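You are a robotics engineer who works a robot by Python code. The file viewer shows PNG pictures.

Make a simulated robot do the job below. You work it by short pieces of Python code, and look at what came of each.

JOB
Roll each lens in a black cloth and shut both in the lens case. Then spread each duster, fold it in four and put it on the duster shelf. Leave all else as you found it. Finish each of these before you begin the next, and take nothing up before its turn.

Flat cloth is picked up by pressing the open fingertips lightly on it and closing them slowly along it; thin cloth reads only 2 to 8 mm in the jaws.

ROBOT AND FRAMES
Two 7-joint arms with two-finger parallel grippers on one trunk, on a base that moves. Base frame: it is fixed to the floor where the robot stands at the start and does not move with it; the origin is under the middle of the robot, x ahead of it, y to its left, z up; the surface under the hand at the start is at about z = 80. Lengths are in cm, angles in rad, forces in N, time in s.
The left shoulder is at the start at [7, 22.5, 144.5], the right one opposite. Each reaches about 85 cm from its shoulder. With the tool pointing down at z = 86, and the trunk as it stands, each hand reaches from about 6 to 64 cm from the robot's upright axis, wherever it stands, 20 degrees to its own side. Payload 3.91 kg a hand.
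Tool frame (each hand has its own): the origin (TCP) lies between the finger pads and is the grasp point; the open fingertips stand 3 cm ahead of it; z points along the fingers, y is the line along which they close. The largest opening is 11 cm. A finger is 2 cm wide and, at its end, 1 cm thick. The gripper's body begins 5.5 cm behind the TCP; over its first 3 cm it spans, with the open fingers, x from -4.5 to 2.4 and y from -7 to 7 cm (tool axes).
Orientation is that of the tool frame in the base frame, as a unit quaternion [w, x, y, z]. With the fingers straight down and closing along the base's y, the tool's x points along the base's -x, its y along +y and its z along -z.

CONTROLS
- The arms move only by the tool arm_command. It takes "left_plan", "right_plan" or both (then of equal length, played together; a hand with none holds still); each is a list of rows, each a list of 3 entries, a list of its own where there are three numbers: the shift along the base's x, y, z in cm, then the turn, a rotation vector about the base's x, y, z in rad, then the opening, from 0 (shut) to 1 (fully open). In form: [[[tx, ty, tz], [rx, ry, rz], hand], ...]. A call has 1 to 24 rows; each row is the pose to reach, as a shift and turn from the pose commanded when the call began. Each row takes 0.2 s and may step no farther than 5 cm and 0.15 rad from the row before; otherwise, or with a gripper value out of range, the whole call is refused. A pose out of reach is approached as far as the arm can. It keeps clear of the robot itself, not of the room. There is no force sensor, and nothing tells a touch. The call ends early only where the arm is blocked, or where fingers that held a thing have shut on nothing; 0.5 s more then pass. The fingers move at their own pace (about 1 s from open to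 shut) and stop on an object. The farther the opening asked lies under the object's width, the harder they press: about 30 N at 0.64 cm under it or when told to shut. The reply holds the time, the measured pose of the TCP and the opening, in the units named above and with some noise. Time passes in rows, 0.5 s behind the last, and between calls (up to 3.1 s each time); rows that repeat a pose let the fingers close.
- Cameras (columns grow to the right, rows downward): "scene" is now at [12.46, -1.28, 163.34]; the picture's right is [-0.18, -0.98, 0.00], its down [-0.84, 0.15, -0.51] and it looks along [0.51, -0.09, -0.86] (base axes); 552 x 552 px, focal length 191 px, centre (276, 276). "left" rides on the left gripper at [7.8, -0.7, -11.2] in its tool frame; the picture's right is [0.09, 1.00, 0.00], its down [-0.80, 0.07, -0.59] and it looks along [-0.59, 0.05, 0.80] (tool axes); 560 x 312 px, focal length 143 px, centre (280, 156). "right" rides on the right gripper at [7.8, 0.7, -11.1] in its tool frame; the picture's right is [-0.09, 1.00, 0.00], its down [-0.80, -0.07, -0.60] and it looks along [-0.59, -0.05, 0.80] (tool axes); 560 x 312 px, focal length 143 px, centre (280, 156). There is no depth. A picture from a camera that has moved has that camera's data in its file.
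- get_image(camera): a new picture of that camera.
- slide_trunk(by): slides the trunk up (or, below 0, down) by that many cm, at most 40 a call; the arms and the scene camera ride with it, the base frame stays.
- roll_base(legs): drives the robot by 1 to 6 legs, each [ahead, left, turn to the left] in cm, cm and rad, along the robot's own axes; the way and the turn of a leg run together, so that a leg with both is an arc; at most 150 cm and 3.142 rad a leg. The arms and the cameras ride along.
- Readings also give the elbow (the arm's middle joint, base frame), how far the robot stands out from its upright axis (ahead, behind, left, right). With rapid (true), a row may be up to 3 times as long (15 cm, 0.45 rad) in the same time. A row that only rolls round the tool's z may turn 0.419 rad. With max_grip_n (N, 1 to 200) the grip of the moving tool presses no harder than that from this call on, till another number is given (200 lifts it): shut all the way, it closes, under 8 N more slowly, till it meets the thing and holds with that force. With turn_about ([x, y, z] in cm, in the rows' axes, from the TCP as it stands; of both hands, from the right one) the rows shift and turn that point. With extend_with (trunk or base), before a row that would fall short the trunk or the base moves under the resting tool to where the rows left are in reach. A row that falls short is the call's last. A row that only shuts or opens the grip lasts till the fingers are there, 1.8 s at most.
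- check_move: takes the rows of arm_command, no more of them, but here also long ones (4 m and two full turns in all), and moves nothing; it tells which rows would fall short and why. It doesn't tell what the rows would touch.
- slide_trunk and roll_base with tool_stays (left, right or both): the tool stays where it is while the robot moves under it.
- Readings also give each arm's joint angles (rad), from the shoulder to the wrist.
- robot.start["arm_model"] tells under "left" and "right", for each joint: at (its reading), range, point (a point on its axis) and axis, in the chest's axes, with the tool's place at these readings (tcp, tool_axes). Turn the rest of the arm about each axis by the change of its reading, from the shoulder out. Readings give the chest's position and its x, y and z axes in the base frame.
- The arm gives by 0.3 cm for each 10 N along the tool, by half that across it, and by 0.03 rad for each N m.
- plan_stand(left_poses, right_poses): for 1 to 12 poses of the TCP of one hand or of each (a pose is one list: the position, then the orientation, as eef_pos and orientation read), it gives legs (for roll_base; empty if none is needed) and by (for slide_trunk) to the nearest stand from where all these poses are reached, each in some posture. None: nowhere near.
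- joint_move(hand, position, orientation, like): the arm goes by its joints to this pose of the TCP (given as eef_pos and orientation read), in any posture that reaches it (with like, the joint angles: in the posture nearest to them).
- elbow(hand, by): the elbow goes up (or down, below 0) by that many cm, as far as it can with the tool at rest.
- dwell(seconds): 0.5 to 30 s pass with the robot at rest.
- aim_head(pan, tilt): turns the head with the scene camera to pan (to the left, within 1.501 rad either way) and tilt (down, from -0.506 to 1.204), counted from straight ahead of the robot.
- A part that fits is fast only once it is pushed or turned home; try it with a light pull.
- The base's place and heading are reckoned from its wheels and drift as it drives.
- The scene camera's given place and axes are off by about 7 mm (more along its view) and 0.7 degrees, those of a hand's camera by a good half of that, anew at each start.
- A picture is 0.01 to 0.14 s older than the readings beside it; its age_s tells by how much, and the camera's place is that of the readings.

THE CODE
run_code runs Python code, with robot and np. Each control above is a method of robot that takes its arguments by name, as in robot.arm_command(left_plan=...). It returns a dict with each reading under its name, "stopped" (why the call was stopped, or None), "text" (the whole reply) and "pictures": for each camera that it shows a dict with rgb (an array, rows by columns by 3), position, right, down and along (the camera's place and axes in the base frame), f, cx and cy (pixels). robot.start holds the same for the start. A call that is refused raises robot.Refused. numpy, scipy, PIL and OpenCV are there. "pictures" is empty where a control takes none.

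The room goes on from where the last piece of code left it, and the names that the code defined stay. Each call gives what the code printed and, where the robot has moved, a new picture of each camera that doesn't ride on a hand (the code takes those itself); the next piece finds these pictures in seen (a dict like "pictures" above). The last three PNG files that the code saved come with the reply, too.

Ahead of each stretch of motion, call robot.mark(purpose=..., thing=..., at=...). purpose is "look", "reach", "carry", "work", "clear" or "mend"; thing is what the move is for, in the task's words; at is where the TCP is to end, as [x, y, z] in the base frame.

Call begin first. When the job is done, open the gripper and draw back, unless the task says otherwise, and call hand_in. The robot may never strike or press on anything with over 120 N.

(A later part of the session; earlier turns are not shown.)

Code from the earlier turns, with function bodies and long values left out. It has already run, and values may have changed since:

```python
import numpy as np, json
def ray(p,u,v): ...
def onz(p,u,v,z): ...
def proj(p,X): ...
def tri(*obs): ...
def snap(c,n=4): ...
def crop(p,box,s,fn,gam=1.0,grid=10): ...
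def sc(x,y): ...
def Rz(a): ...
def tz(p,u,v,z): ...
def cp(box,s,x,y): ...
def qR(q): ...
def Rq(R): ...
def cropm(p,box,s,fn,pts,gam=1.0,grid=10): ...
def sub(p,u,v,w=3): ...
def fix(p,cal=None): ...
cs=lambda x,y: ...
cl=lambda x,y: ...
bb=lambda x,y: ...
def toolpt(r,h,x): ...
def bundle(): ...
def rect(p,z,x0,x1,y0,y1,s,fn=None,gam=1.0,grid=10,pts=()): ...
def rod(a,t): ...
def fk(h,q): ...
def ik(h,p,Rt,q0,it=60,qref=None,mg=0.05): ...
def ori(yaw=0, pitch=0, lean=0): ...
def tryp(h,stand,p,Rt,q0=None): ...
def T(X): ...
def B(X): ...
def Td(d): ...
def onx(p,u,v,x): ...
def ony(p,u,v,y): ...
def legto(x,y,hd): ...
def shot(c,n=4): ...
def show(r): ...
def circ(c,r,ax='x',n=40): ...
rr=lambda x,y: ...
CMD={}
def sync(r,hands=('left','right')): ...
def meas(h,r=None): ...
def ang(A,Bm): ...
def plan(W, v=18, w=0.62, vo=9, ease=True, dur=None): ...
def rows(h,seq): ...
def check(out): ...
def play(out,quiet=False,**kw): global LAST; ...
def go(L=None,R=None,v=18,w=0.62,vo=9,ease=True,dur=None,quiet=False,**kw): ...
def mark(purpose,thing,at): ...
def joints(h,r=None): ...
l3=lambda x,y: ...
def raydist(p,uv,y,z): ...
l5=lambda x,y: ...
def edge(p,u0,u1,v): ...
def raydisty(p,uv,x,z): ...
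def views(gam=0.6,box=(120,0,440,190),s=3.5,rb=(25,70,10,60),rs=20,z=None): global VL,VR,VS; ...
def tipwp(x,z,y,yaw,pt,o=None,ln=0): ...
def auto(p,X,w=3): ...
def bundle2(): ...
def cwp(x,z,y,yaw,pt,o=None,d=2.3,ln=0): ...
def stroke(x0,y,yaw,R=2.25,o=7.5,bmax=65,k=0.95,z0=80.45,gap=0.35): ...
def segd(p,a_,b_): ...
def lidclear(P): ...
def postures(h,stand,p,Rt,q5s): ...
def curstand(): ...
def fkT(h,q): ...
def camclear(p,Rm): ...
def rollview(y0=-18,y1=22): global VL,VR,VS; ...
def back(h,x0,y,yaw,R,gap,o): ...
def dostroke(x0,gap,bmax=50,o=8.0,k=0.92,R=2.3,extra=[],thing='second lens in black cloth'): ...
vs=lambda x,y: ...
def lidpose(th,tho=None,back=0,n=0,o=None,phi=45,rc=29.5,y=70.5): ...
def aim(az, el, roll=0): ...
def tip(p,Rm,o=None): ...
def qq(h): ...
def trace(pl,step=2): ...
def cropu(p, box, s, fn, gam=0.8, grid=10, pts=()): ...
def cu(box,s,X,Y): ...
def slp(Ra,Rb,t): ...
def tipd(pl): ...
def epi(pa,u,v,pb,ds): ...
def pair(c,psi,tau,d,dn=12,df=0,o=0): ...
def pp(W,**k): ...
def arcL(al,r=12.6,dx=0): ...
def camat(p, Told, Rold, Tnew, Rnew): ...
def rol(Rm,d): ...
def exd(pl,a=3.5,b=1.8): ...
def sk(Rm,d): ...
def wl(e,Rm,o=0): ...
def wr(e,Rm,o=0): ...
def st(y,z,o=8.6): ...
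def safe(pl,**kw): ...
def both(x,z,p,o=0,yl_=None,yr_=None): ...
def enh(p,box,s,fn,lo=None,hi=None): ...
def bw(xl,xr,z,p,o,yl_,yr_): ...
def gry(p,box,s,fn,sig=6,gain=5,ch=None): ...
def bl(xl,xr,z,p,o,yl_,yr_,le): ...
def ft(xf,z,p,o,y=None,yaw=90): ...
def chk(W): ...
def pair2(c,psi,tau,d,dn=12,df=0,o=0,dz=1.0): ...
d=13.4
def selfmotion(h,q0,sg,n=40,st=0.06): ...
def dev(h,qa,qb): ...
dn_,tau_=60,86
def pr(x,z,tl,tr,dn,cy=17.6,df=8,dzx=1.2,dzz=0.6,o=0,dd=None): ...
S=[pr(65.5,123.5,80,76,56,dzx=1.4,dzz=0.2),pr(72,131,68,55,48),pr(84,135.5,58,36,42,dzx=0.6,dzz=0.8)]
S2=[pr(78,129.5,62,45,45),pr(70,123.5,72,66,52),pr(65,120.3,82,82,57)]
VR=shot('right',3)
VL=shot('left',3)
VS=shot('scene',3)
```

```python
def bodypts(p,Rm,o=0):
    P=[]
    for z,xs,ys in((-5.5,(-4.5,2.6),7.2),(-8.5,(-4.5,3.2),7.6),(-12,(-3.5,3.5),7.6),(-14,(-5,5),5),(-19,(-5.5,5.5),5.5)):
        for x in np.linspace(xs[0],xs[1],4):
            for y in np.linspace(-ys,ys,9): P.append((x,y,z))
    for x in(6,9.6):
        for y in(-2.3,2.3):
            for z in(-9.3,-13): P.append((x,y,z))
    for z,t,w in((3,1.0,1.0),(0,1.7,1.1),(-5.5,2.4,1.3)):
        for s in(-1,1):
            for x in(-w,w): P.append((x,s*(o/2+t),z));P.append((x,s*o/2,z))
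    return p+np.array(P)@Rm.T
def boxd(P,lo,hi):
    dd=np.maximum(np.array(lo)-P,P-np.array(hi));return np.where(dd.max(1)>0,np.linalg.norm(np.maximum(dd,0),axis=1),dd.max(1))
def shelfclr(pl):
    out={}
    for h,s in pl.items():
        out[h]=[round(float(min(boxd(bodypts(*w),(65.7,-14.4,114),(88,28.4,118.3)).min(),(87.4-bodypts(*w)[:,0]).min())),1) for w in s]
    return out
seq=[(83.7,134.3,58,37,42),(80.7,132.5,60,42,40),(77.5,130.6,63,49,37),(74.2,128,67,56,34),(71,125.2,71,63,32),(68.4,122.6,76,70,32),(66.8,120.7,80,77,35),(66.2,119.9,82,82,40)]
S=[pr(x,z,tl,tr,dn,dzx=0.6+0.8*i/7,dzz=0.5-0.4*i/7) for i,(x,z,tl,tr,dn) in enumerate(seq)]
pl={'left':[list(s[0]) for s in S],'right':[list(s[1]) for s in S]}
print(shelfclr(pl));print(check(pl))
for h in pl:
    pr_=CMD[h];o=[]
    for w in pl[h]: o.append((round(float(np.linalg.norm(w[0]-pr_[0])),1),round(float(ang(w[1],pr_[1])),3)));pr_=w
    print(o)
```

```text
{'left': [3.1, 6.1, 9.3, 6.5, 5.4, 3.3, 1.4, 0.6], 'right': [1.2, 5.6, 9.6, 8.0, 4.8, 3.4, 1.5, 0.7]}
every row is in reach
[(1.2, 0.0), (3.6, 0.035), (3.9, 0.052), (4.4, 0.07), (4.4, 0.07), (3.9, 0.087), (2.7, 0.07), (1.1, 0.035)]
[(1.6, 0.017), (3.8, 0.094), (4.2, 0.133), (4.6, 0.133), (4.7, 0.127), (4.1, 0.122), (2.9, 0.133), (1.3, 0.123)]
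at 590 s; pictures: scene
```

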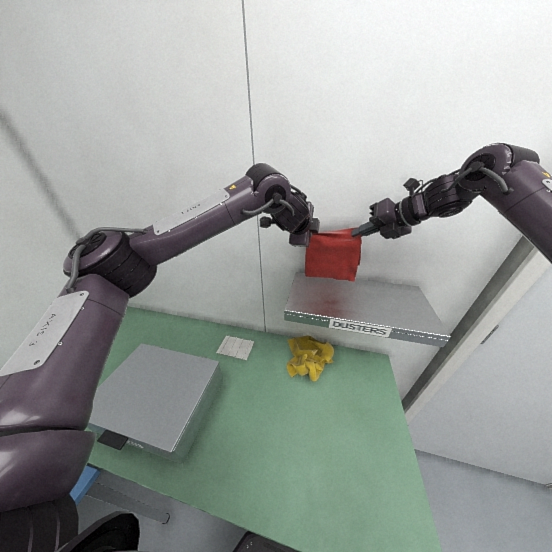

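```python
mark('carry','red duster, lay it on the shelf',[63.3,24.7,120.3])
safe(pl)
VR=shot('right',8); VL=shot('left',8); VS=shot('scene',8)
crop(VR,(180,20,410,180),5,'a.png',0.7,20)
crop(VL,(220,30,400,180),6,'b.png',0.7,10)
rect(VS,118.6,56,90,-4,32,28,'c.png',0.8,5)
```

```text
left [ 63.21  24.43 120.45] err [-0.04 -0.29  0.14] aerr 0.006 w 0.26 q [ 2.11  0.54 -2.5   2.26  0.14 -1.33  0.62] elb [ 40.44  53.82 147.2 ]
right [ 62.49   8.77 120.28] err [-0.04 -0.2  -0.04] aerr 0.006 w 0.26 q [ 0.79  1.17 -1.19  2.22  0.13 -0.28 -1.91] elb [ 26.64 -32.23 126.1 ]
t 591.8 chest 134.96 rows 8
at 592 s; pictures: scene, a.png, b.png, c.png
```

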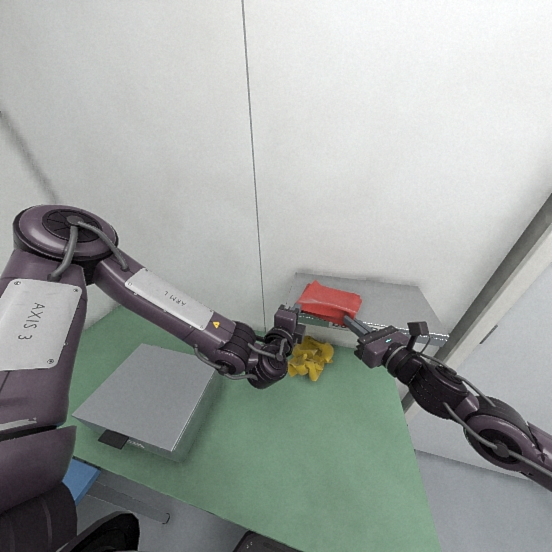

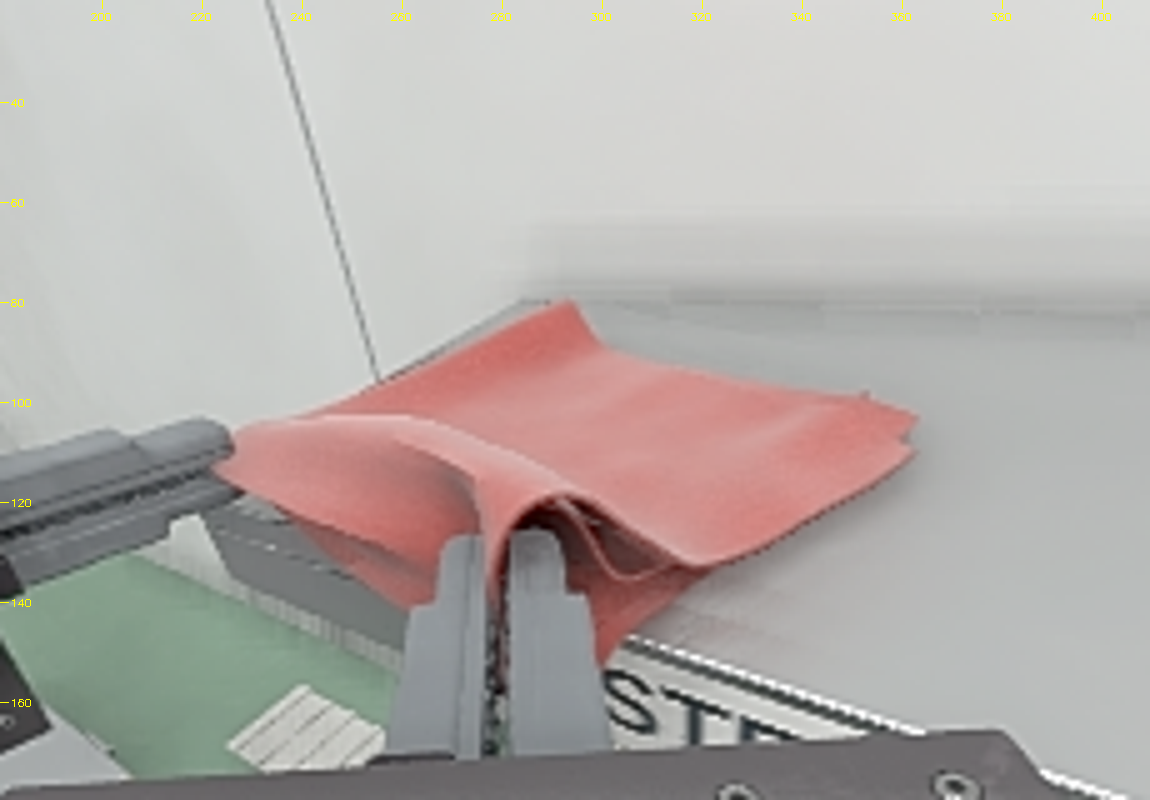

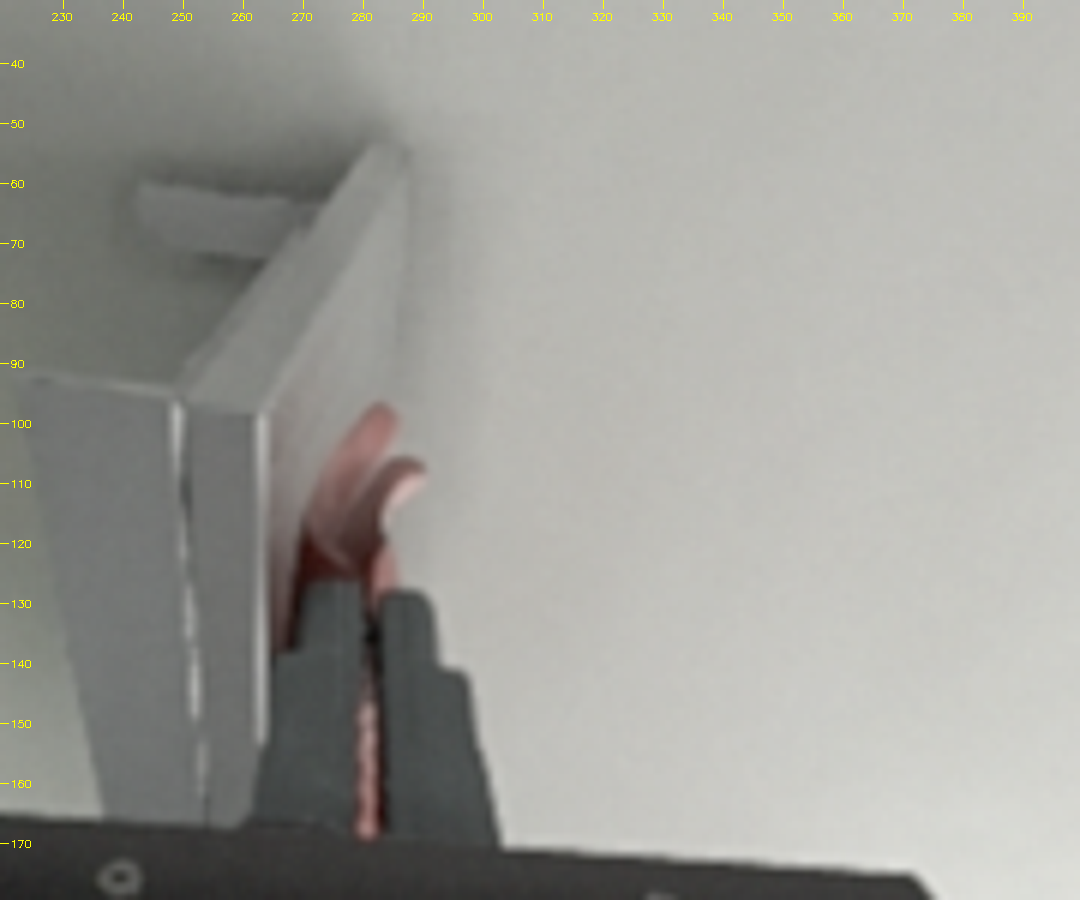

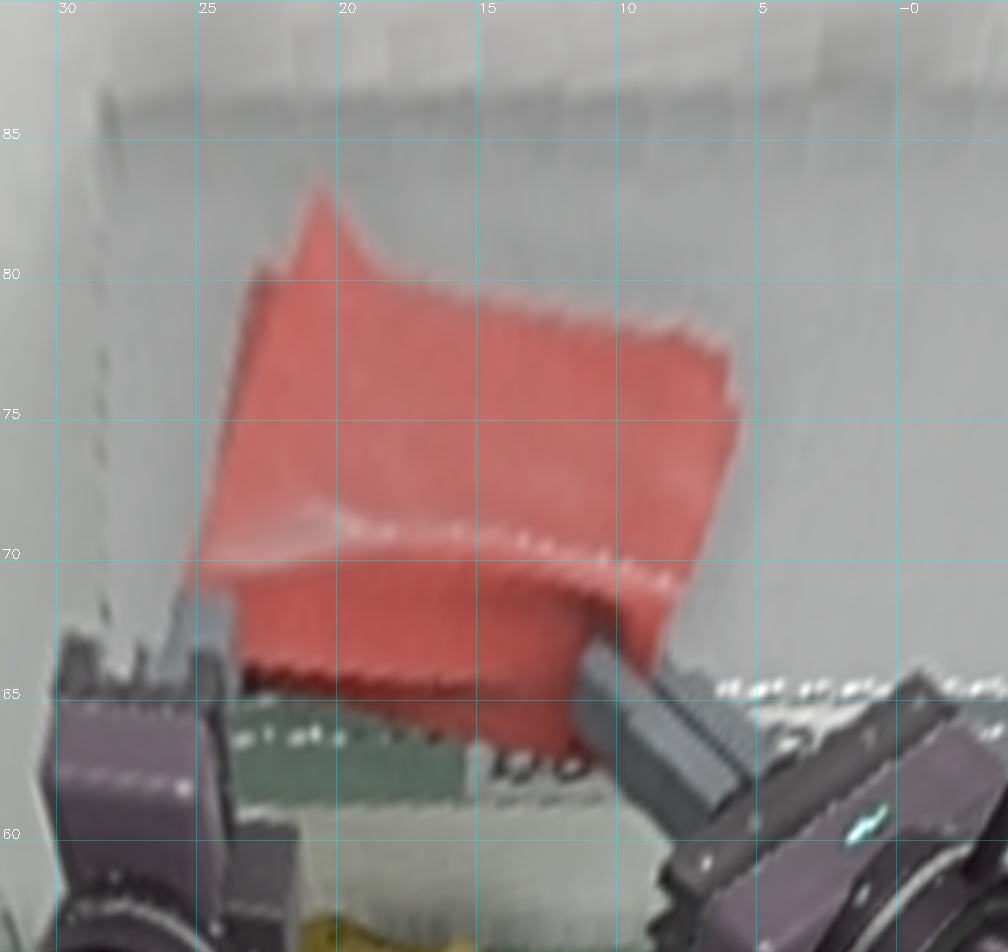

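```python
print([np.round(onx(VL,263,v,x),2) for v in(99,140) for x in(65.8,66.3)],np.round(onx(VL,287,57,87.6),2))
Rn=CMD['right'][1];t0=CMD['right'][0]+3*Rn[:,2];out_=Rn[:,1]*np.sign(-Rn[0,1]);print(out_)
RP=Rz(np.pi/2)@ori(90,6,-48)
W=[tip(t0+out_*0.9,Rn,1.9),tip(t0+out_*0.9-Rn[:,2]*4.2,Rn,2.4),tip((63.5,8,125.5),slp(Rn,RP,0.5),3.5),tip((72.5,11.3,123),RP,4.5),tip((74.0,11.8,121.0),RP,4.5)]
pl=plan({'right':W},v=[5,7,11,11,6],dur=[0.6,None,None,None,None])
print(shelfclr(pl))
mark('clear','red duster, right hand lets go',[71.8,11.5,123])
safe(pl)
VR=shot('right',8); VL=shot('left',8); VS=shot('scene',8)
crop(VR,(160,60,390,180),5,'a.png',0.7,20)
crop(VL,(220,30,400,180),6,'b.png',0.7,10)
rect(VS,118.6,56,90,-4,32,28,'c.png',0.8,5)
```

```text
[array([ 65.8 ,  28.36, 117.82]), array([ 66.3 ,  28.14, 117.7 ]), array([ 65.8 ,  23.31, 117.82]), array([ 66.3 ,  22.9 , 117.69])] [ 87.6   28.27 117.57]
[-0.64  0.77  0.09]
{'right': [0.7, 0.7, 0.7, 0.7, 1.3, 2.6, 3.5, 3.6, 4.4, 5.8, 6.1, 5.7, 5.3, 4.8, 4.2, 3.7, 2.9, 2.1, 1.7]}
right [ 71.75  11.47 122.99] err [-0.03 -0.02 -0.01] aerr 0.005 w 4.48 q [ 1.63  0.53 -1.39  1.73 -1.29 -0.64 -0.57] elb [ 43.56 -18.86 136.8 ]
t 596.0 chest 134.87 rows 19
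at 596 s; pictures: scene, a.png, b.png, c.png
```

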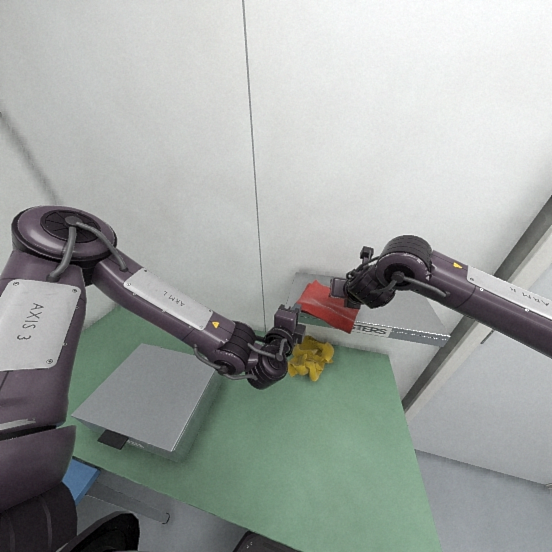

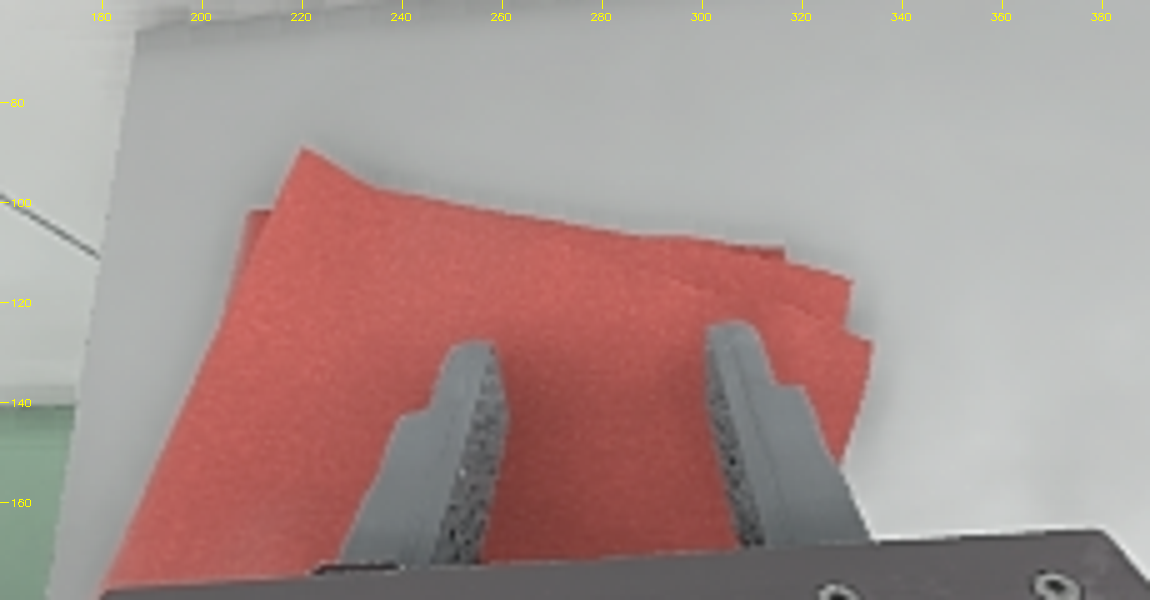

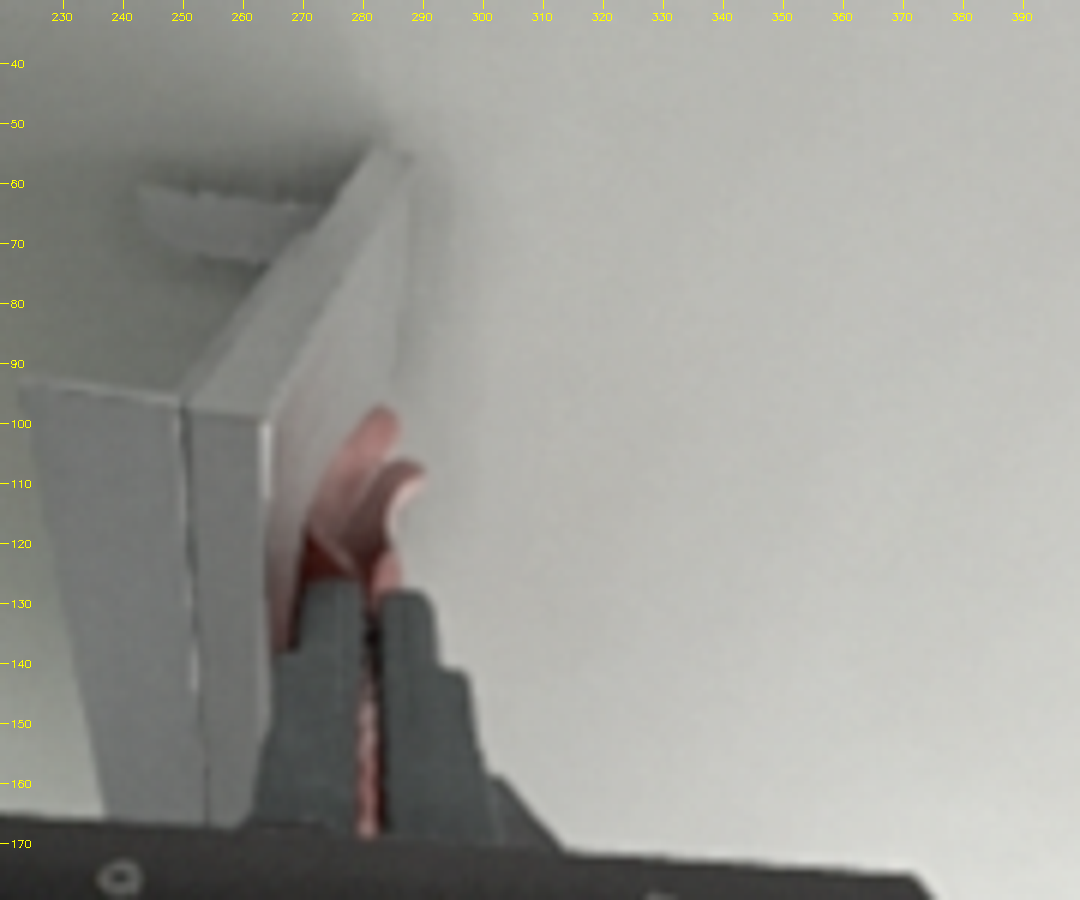

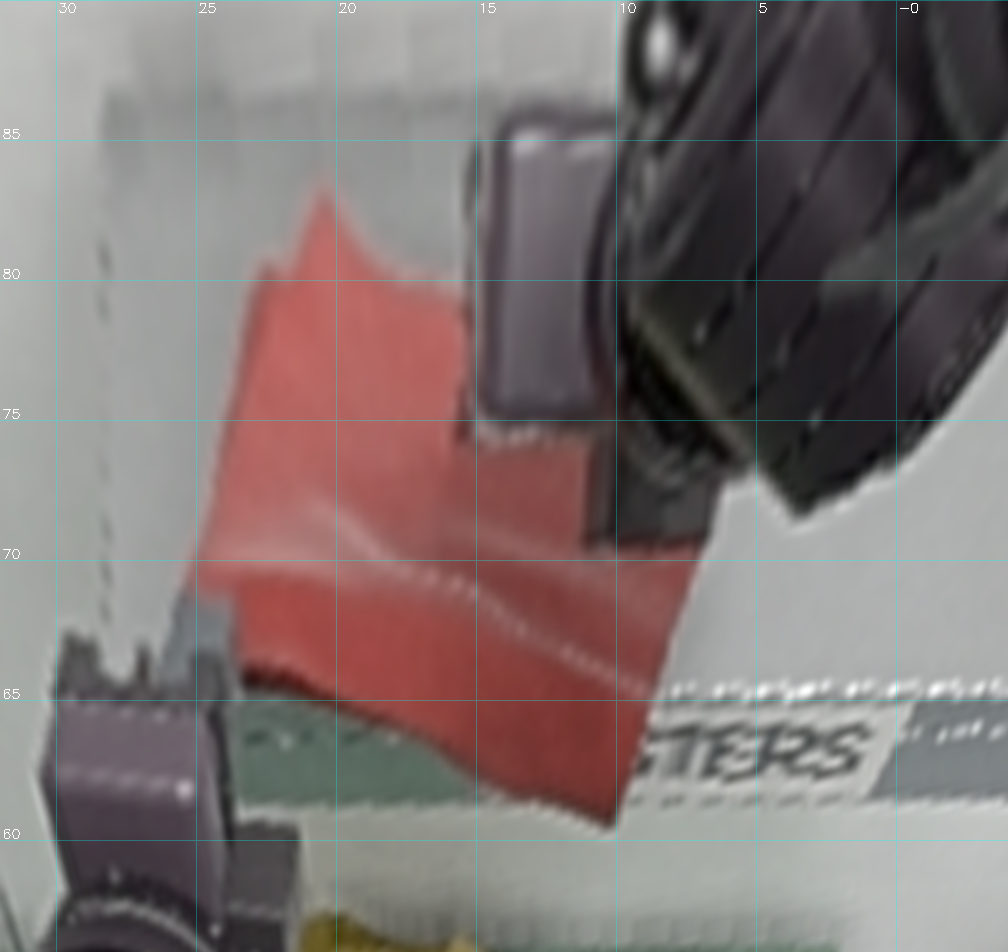

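```python
def RPz(yaw): return Rz(np.radians(90+yaw))@ori(90,0,-48)
mark('work','red duster, slide it fully onto the shelf',[77.5,14.1,120.9])
safe(plan({'right':[tip((74.2,12,118.9),RPz(-7),4.5)]},v=3))
e=meas('right')[0]-CMD['right'][0];print('contact',e)
```

```text
right [ 71.96  12.24 121.11] err [-0.03 -0.03  0.2 ] aerr 0.010 w 4.48 q [ 1.77  0.33 -1.62  1.61 -1.41 -0.65 -0.23] elb [ 45.17 -13.35 140.5 ]
t 597.6 chest 134.87 rows 6
contact [-0.03 -0.03  0.2 ]
at 598 s; pictures: scene
```

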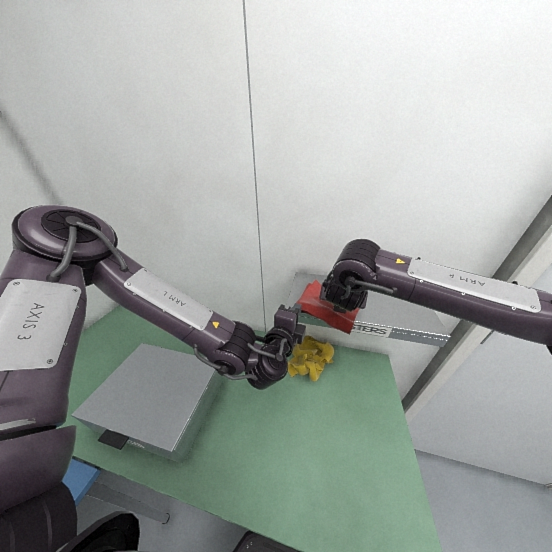

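```python
RL_=CMD['left'][1];tl=CMD['left'][0]+3*RL_[:,2];print(tl)
pl=plan({'right':[tip((77.1,13.0,118.97),RPz(0),4.5),tip((80.2,14.1,118.97),RPz(6),4.5)],
         'left':[tip(tl+[1.55,0.1,-0.05],RL_,0),tip(tl+[3.2,0.2,-0.1],RL_,0)]},v=4)
print(shelfclr(pl))
safe(pl)
VR=shot('right',8); VL=shot('left',8); VS=shot('scene',8)
crop(VR,(160,60,390,180),5,'a.png',0.7,20)
crop(VL,(220,30,400,180),6,'b.png',0.7,10)
rect(VS,118.2,56,90,-4,32,28,'c.png',0.8,5)
```

```text
[ 66.2  24.3 119.9]
{'right': [-0.1, -0.1, -0.1, -0.1, -0.1, -0.1, -0.1, -0.1, -0.1, -0.1], 'left': [0.6, 0.6, 0.6, 0.6, 0.5, 0.5, 0.3, 0.2, 0.2, 0.2]}
right [ 77.93  13.89 121.13] err [-0.06  0.02  0.15] aerr 0.007 w 4.48 q [ 1.76  0.36 -1.67  1.44 -1.06 -0.51 -0.7 ] elb [ 44.93 -14.24 140.2 ]
left [ 66.41  24.92 120.23] err [-0.05  0.01  0.02] aerr 0.005 w 0.26 q [ 2.08  0.55 -2.48  2.17  0.13 -1.24  0.61] elb [ 40.67  54.04 146.5 ]
t 600.0 chest 134.95 rows 10
at 600 s; pictures: scene, a.png, b.png, c.png
```

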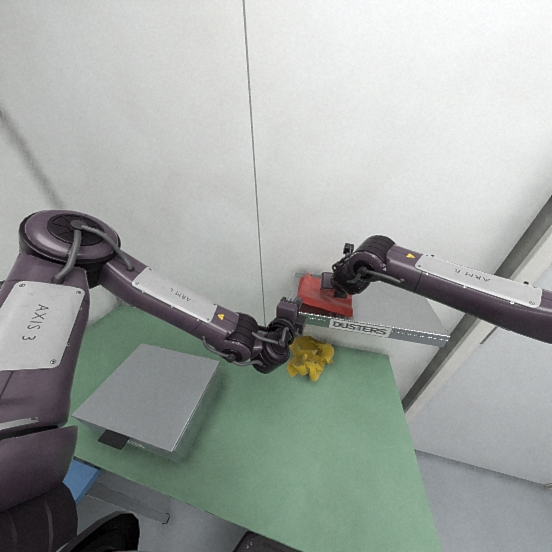

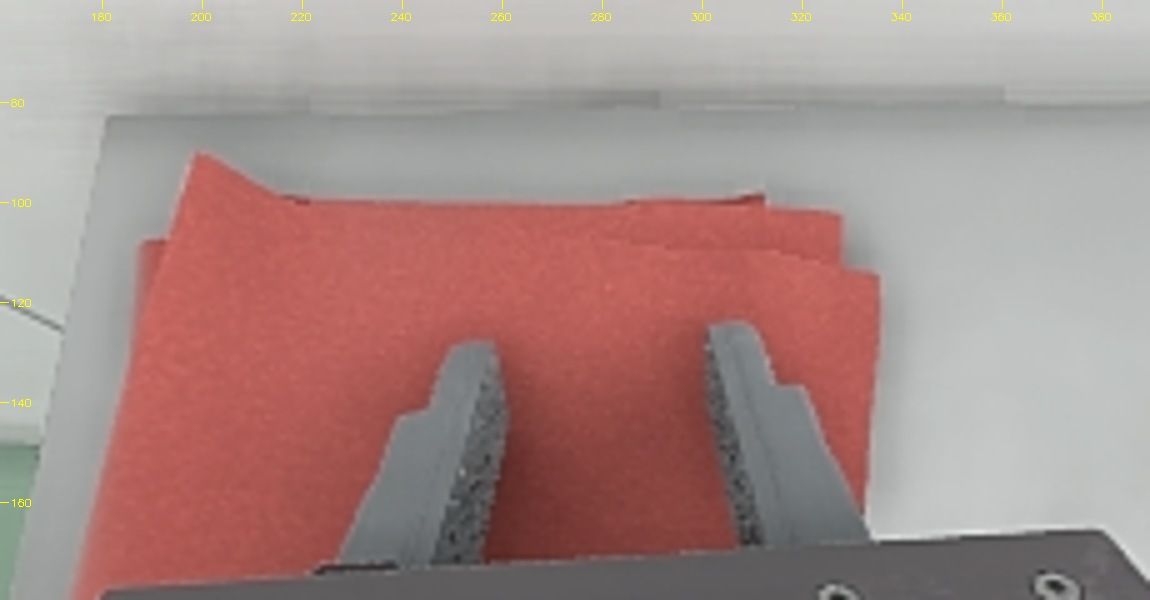

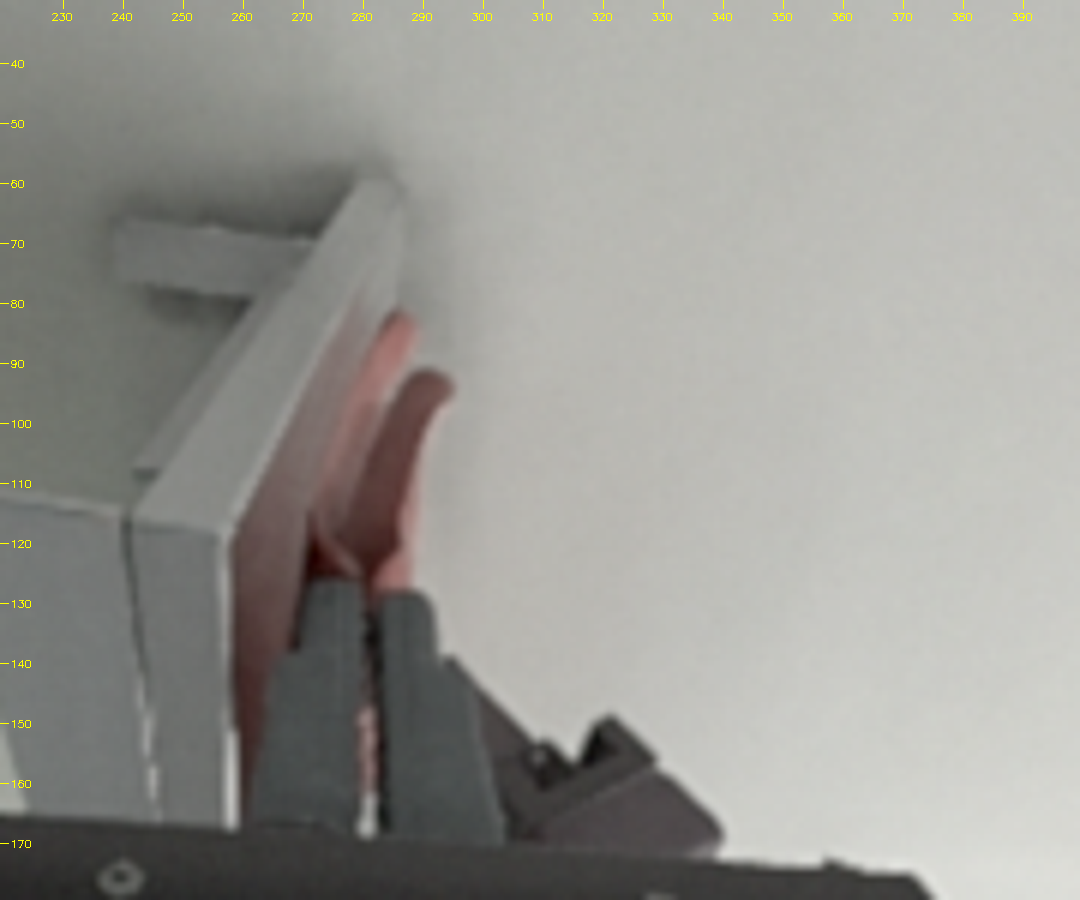

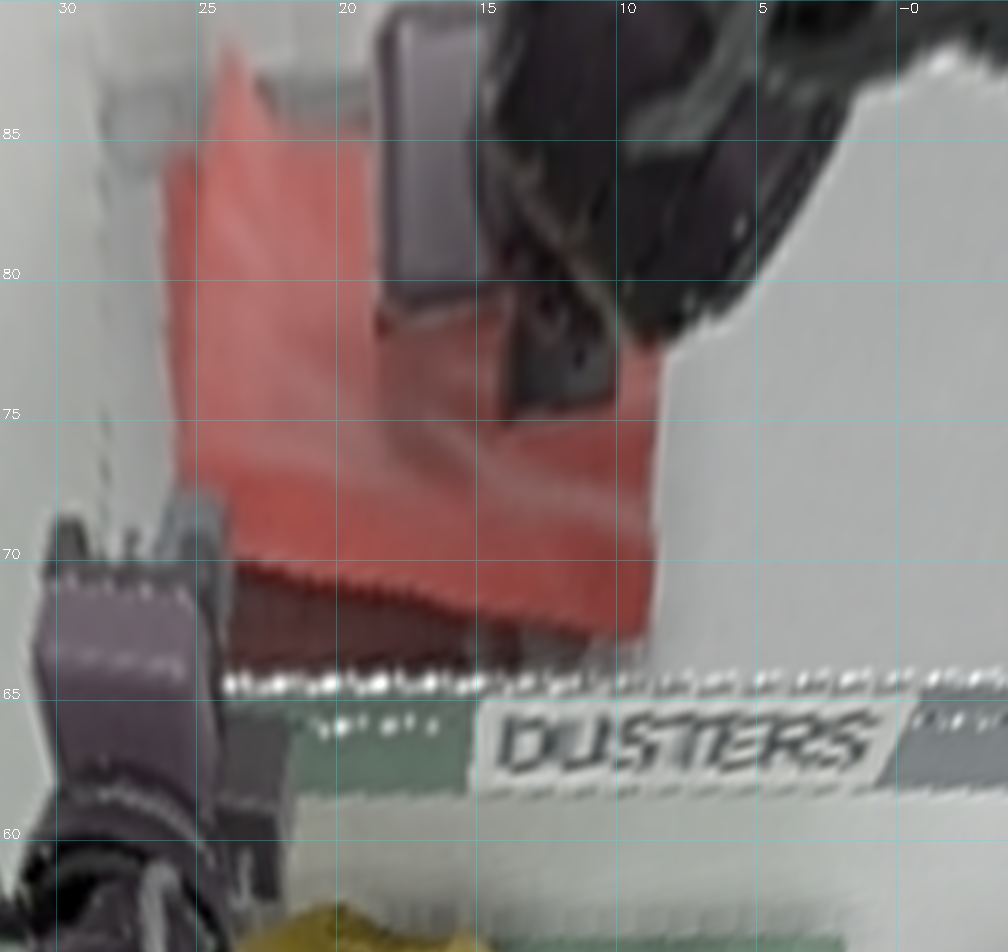

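```python
RL_=CMD['left'][1];tl=CMD['left'][0]+3*RL_[:,2];up=RL_[:,1]*np.sign(RL_[2,1])
mark('clear','red duster on the shelf, left hand lets go',[58,26,121.5])
pl=plan({'left':[tip(tl+up*0.9,RL_,1.8),tip(tl+up*0.9+[-3.5,0.2,0.3],RL_,2.2),tip(tl+up*0.9+[-8,1.2,0.5],RL_,2.9)],
         'right':[tip((80.2,14.1,118.97),RPz(6),4.5),tip((80.2,14.1,118.97),RPz(6),4.5),tip((81.2,14.0,118.97),RPz(7),4.5)]},dur=[0.6,0.7,0.7])
safe(pl)
VR=shot('right',8); VL=shot('left',8); VS=shot('scene',8)
crop(VR,(160,60,390,180),5,'a.png',0.7,20)
crop(VL,(230,50,350,180),8,'b.png',0.7,10)
rect(VS,118.2,56,90,-4,32,28,'c.png',0.8,5)
```

```text
left [ 58.5   26.06 121.68] err [-0.08 -0.06  0.08] aerr 0.007 w 2.88 q [ 2.24  0.54 -2.58  2.44  0.12 -1.41  0.69] elb [ 38.75  54.13 149.9 ]
right [ 78.88  13.77 121.12] err [-0.11  0.04  0.14] aerr 0.008 w 4.48 q [ 1.76  0.36 -1.68  1.41 -1.02 -0.49 -0.75] elb [ 45.02 -14.19 140.2 ]
t 603.0 chest 134.95 rows 12
at 603 s; pictures: scene, a.png, b.png, c.png
```

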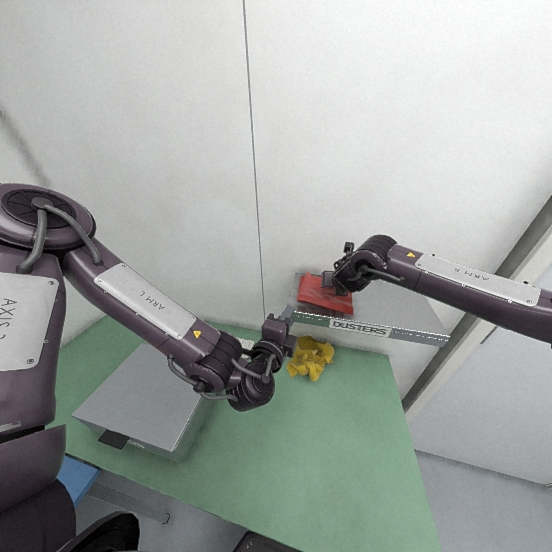

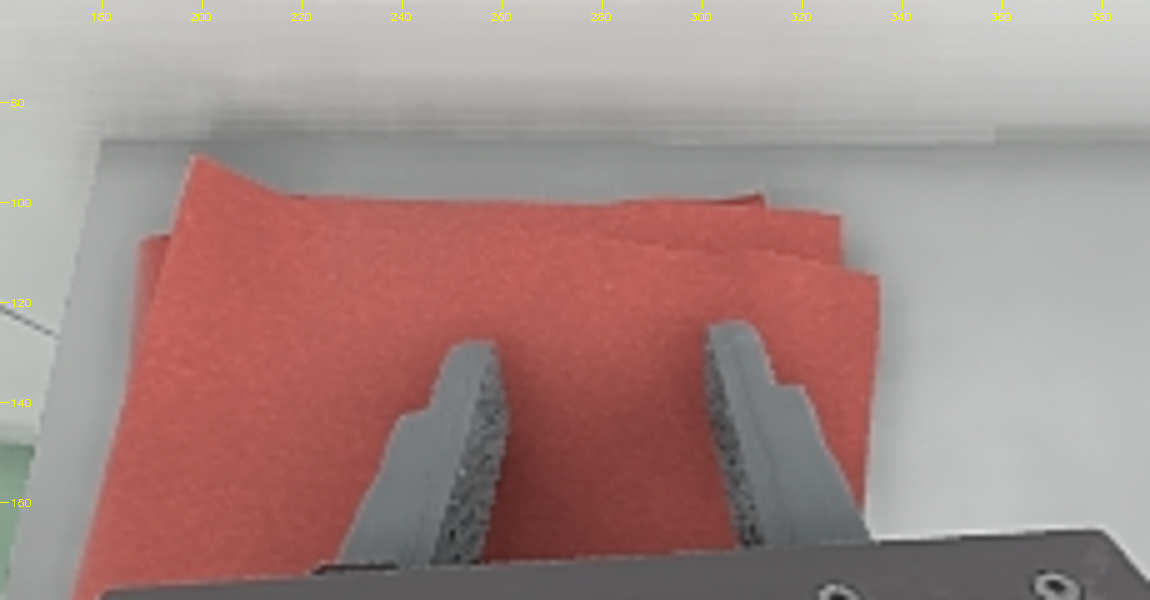

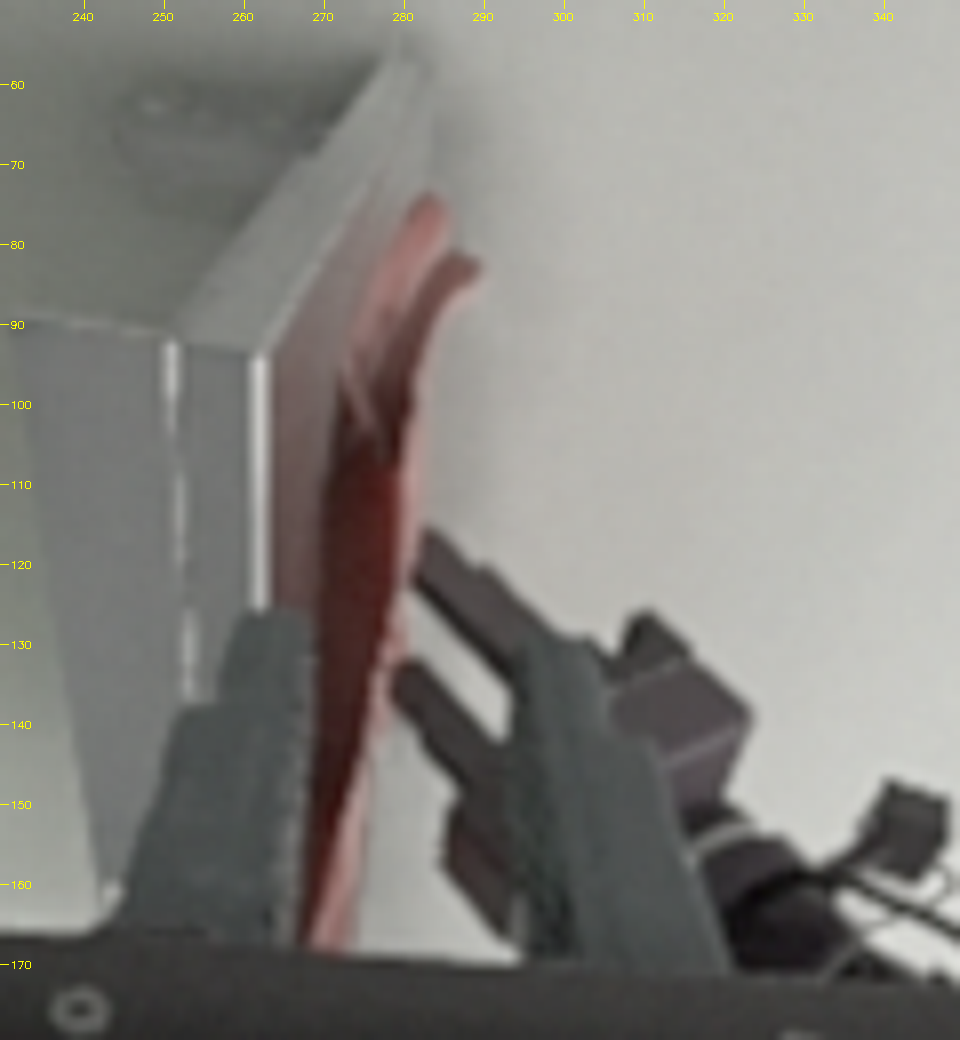

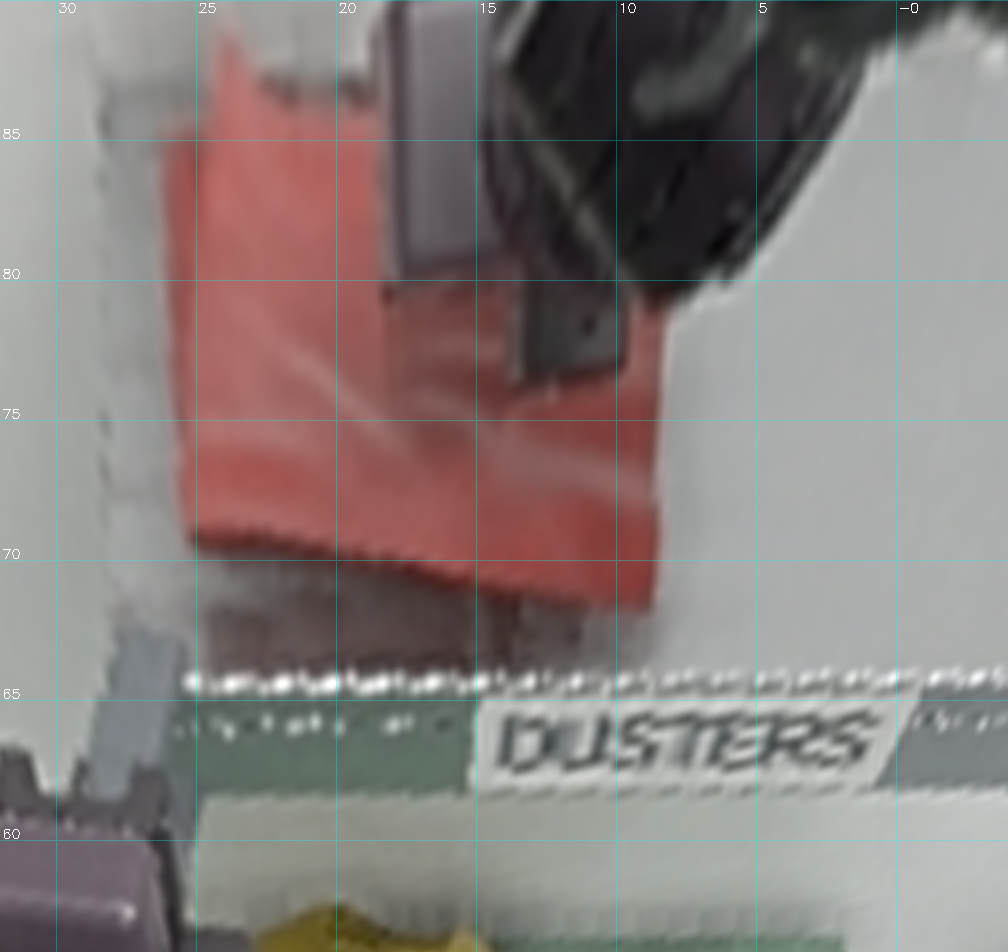

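```python
X,e=tri((VL,289.5,83),(VR,199,90));print(np.round(T(X),1),e)
VS=shot('scene',16)
crop(VS,(275,325,345,390),15,'a.png',0.8,10)
rect(VS,80.3,60,90,2,36,30,'b.png',0.8,5)
print([np.round(tz(VS,u,v,80.2),1) for u,v in [(292,377),(288,339),(333,362),(313,381)]])
```

```text
[ 85.9  23.9 120. ] [array([ 0.1, -0.1]), array([0.2, 0.1])]
[array([67.1, 25.1, 80.2]), array([85.3, 30.4, 80.2]), array([77.9,  8.8, 80.2]), array([67.5, 16.6, 80.2])]
at 603 s; pictures: a.png, b.png
```

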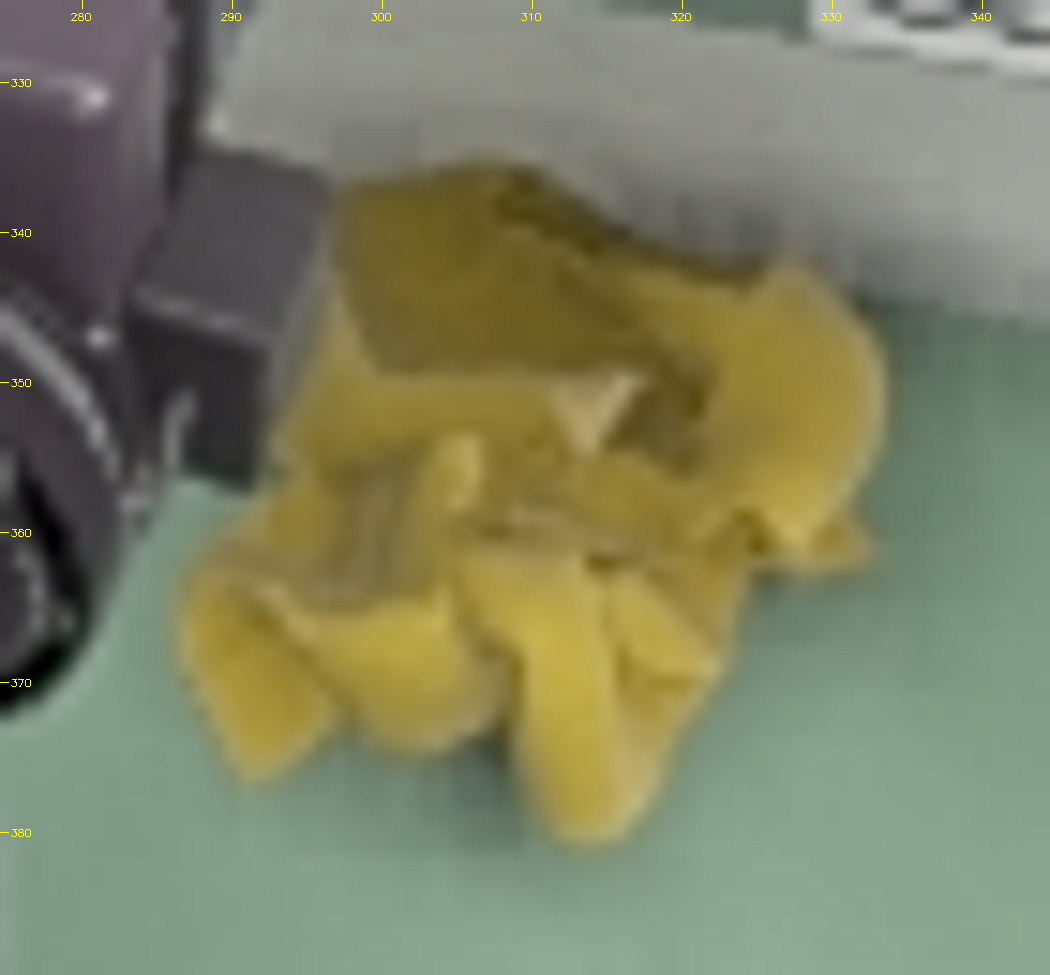

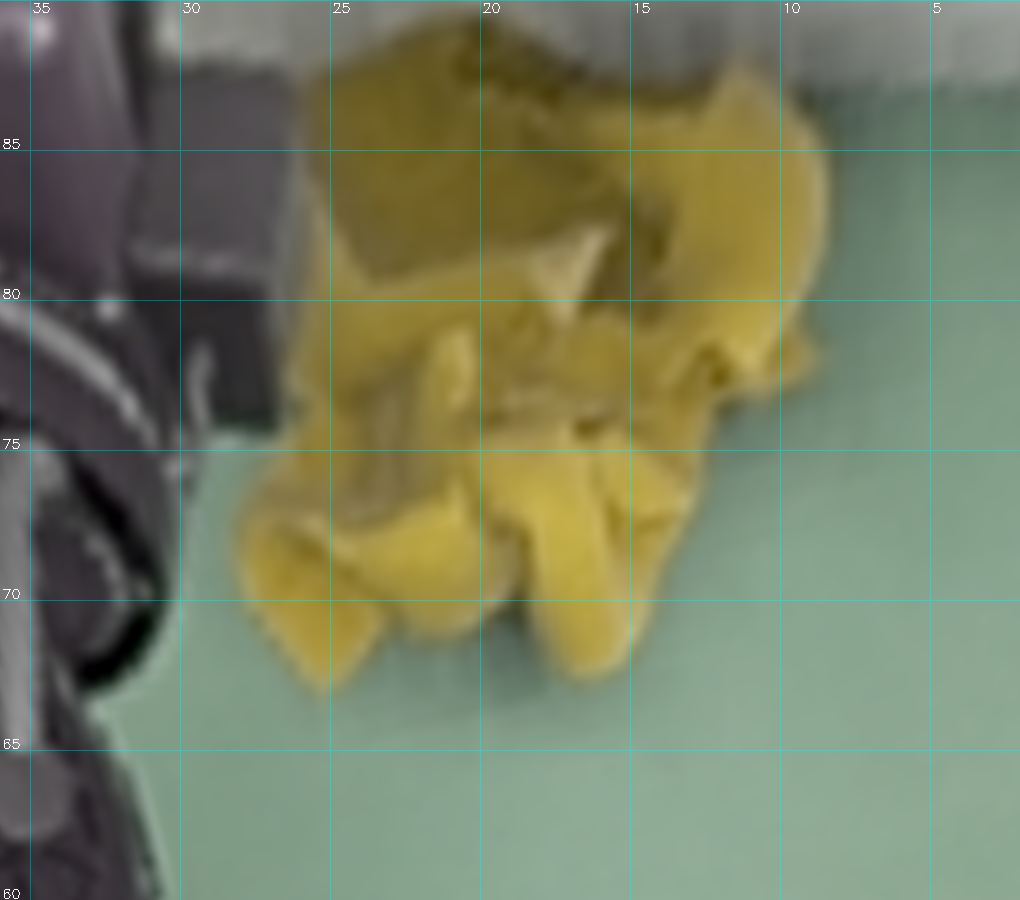

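```python
ps=shot('scene');pl_=shot('left');prr=shot('right')
crop(ps,(0,0,552,552),2,'s.png',grid=50)
crop(pl_,(0,0,560,312),2,'l.png',grid=50)
crop(prr,(0,0,560,312),2,'r.png',grid=50)
```

```text
at 603 s; pictures: s.png, l.png, r.png
```

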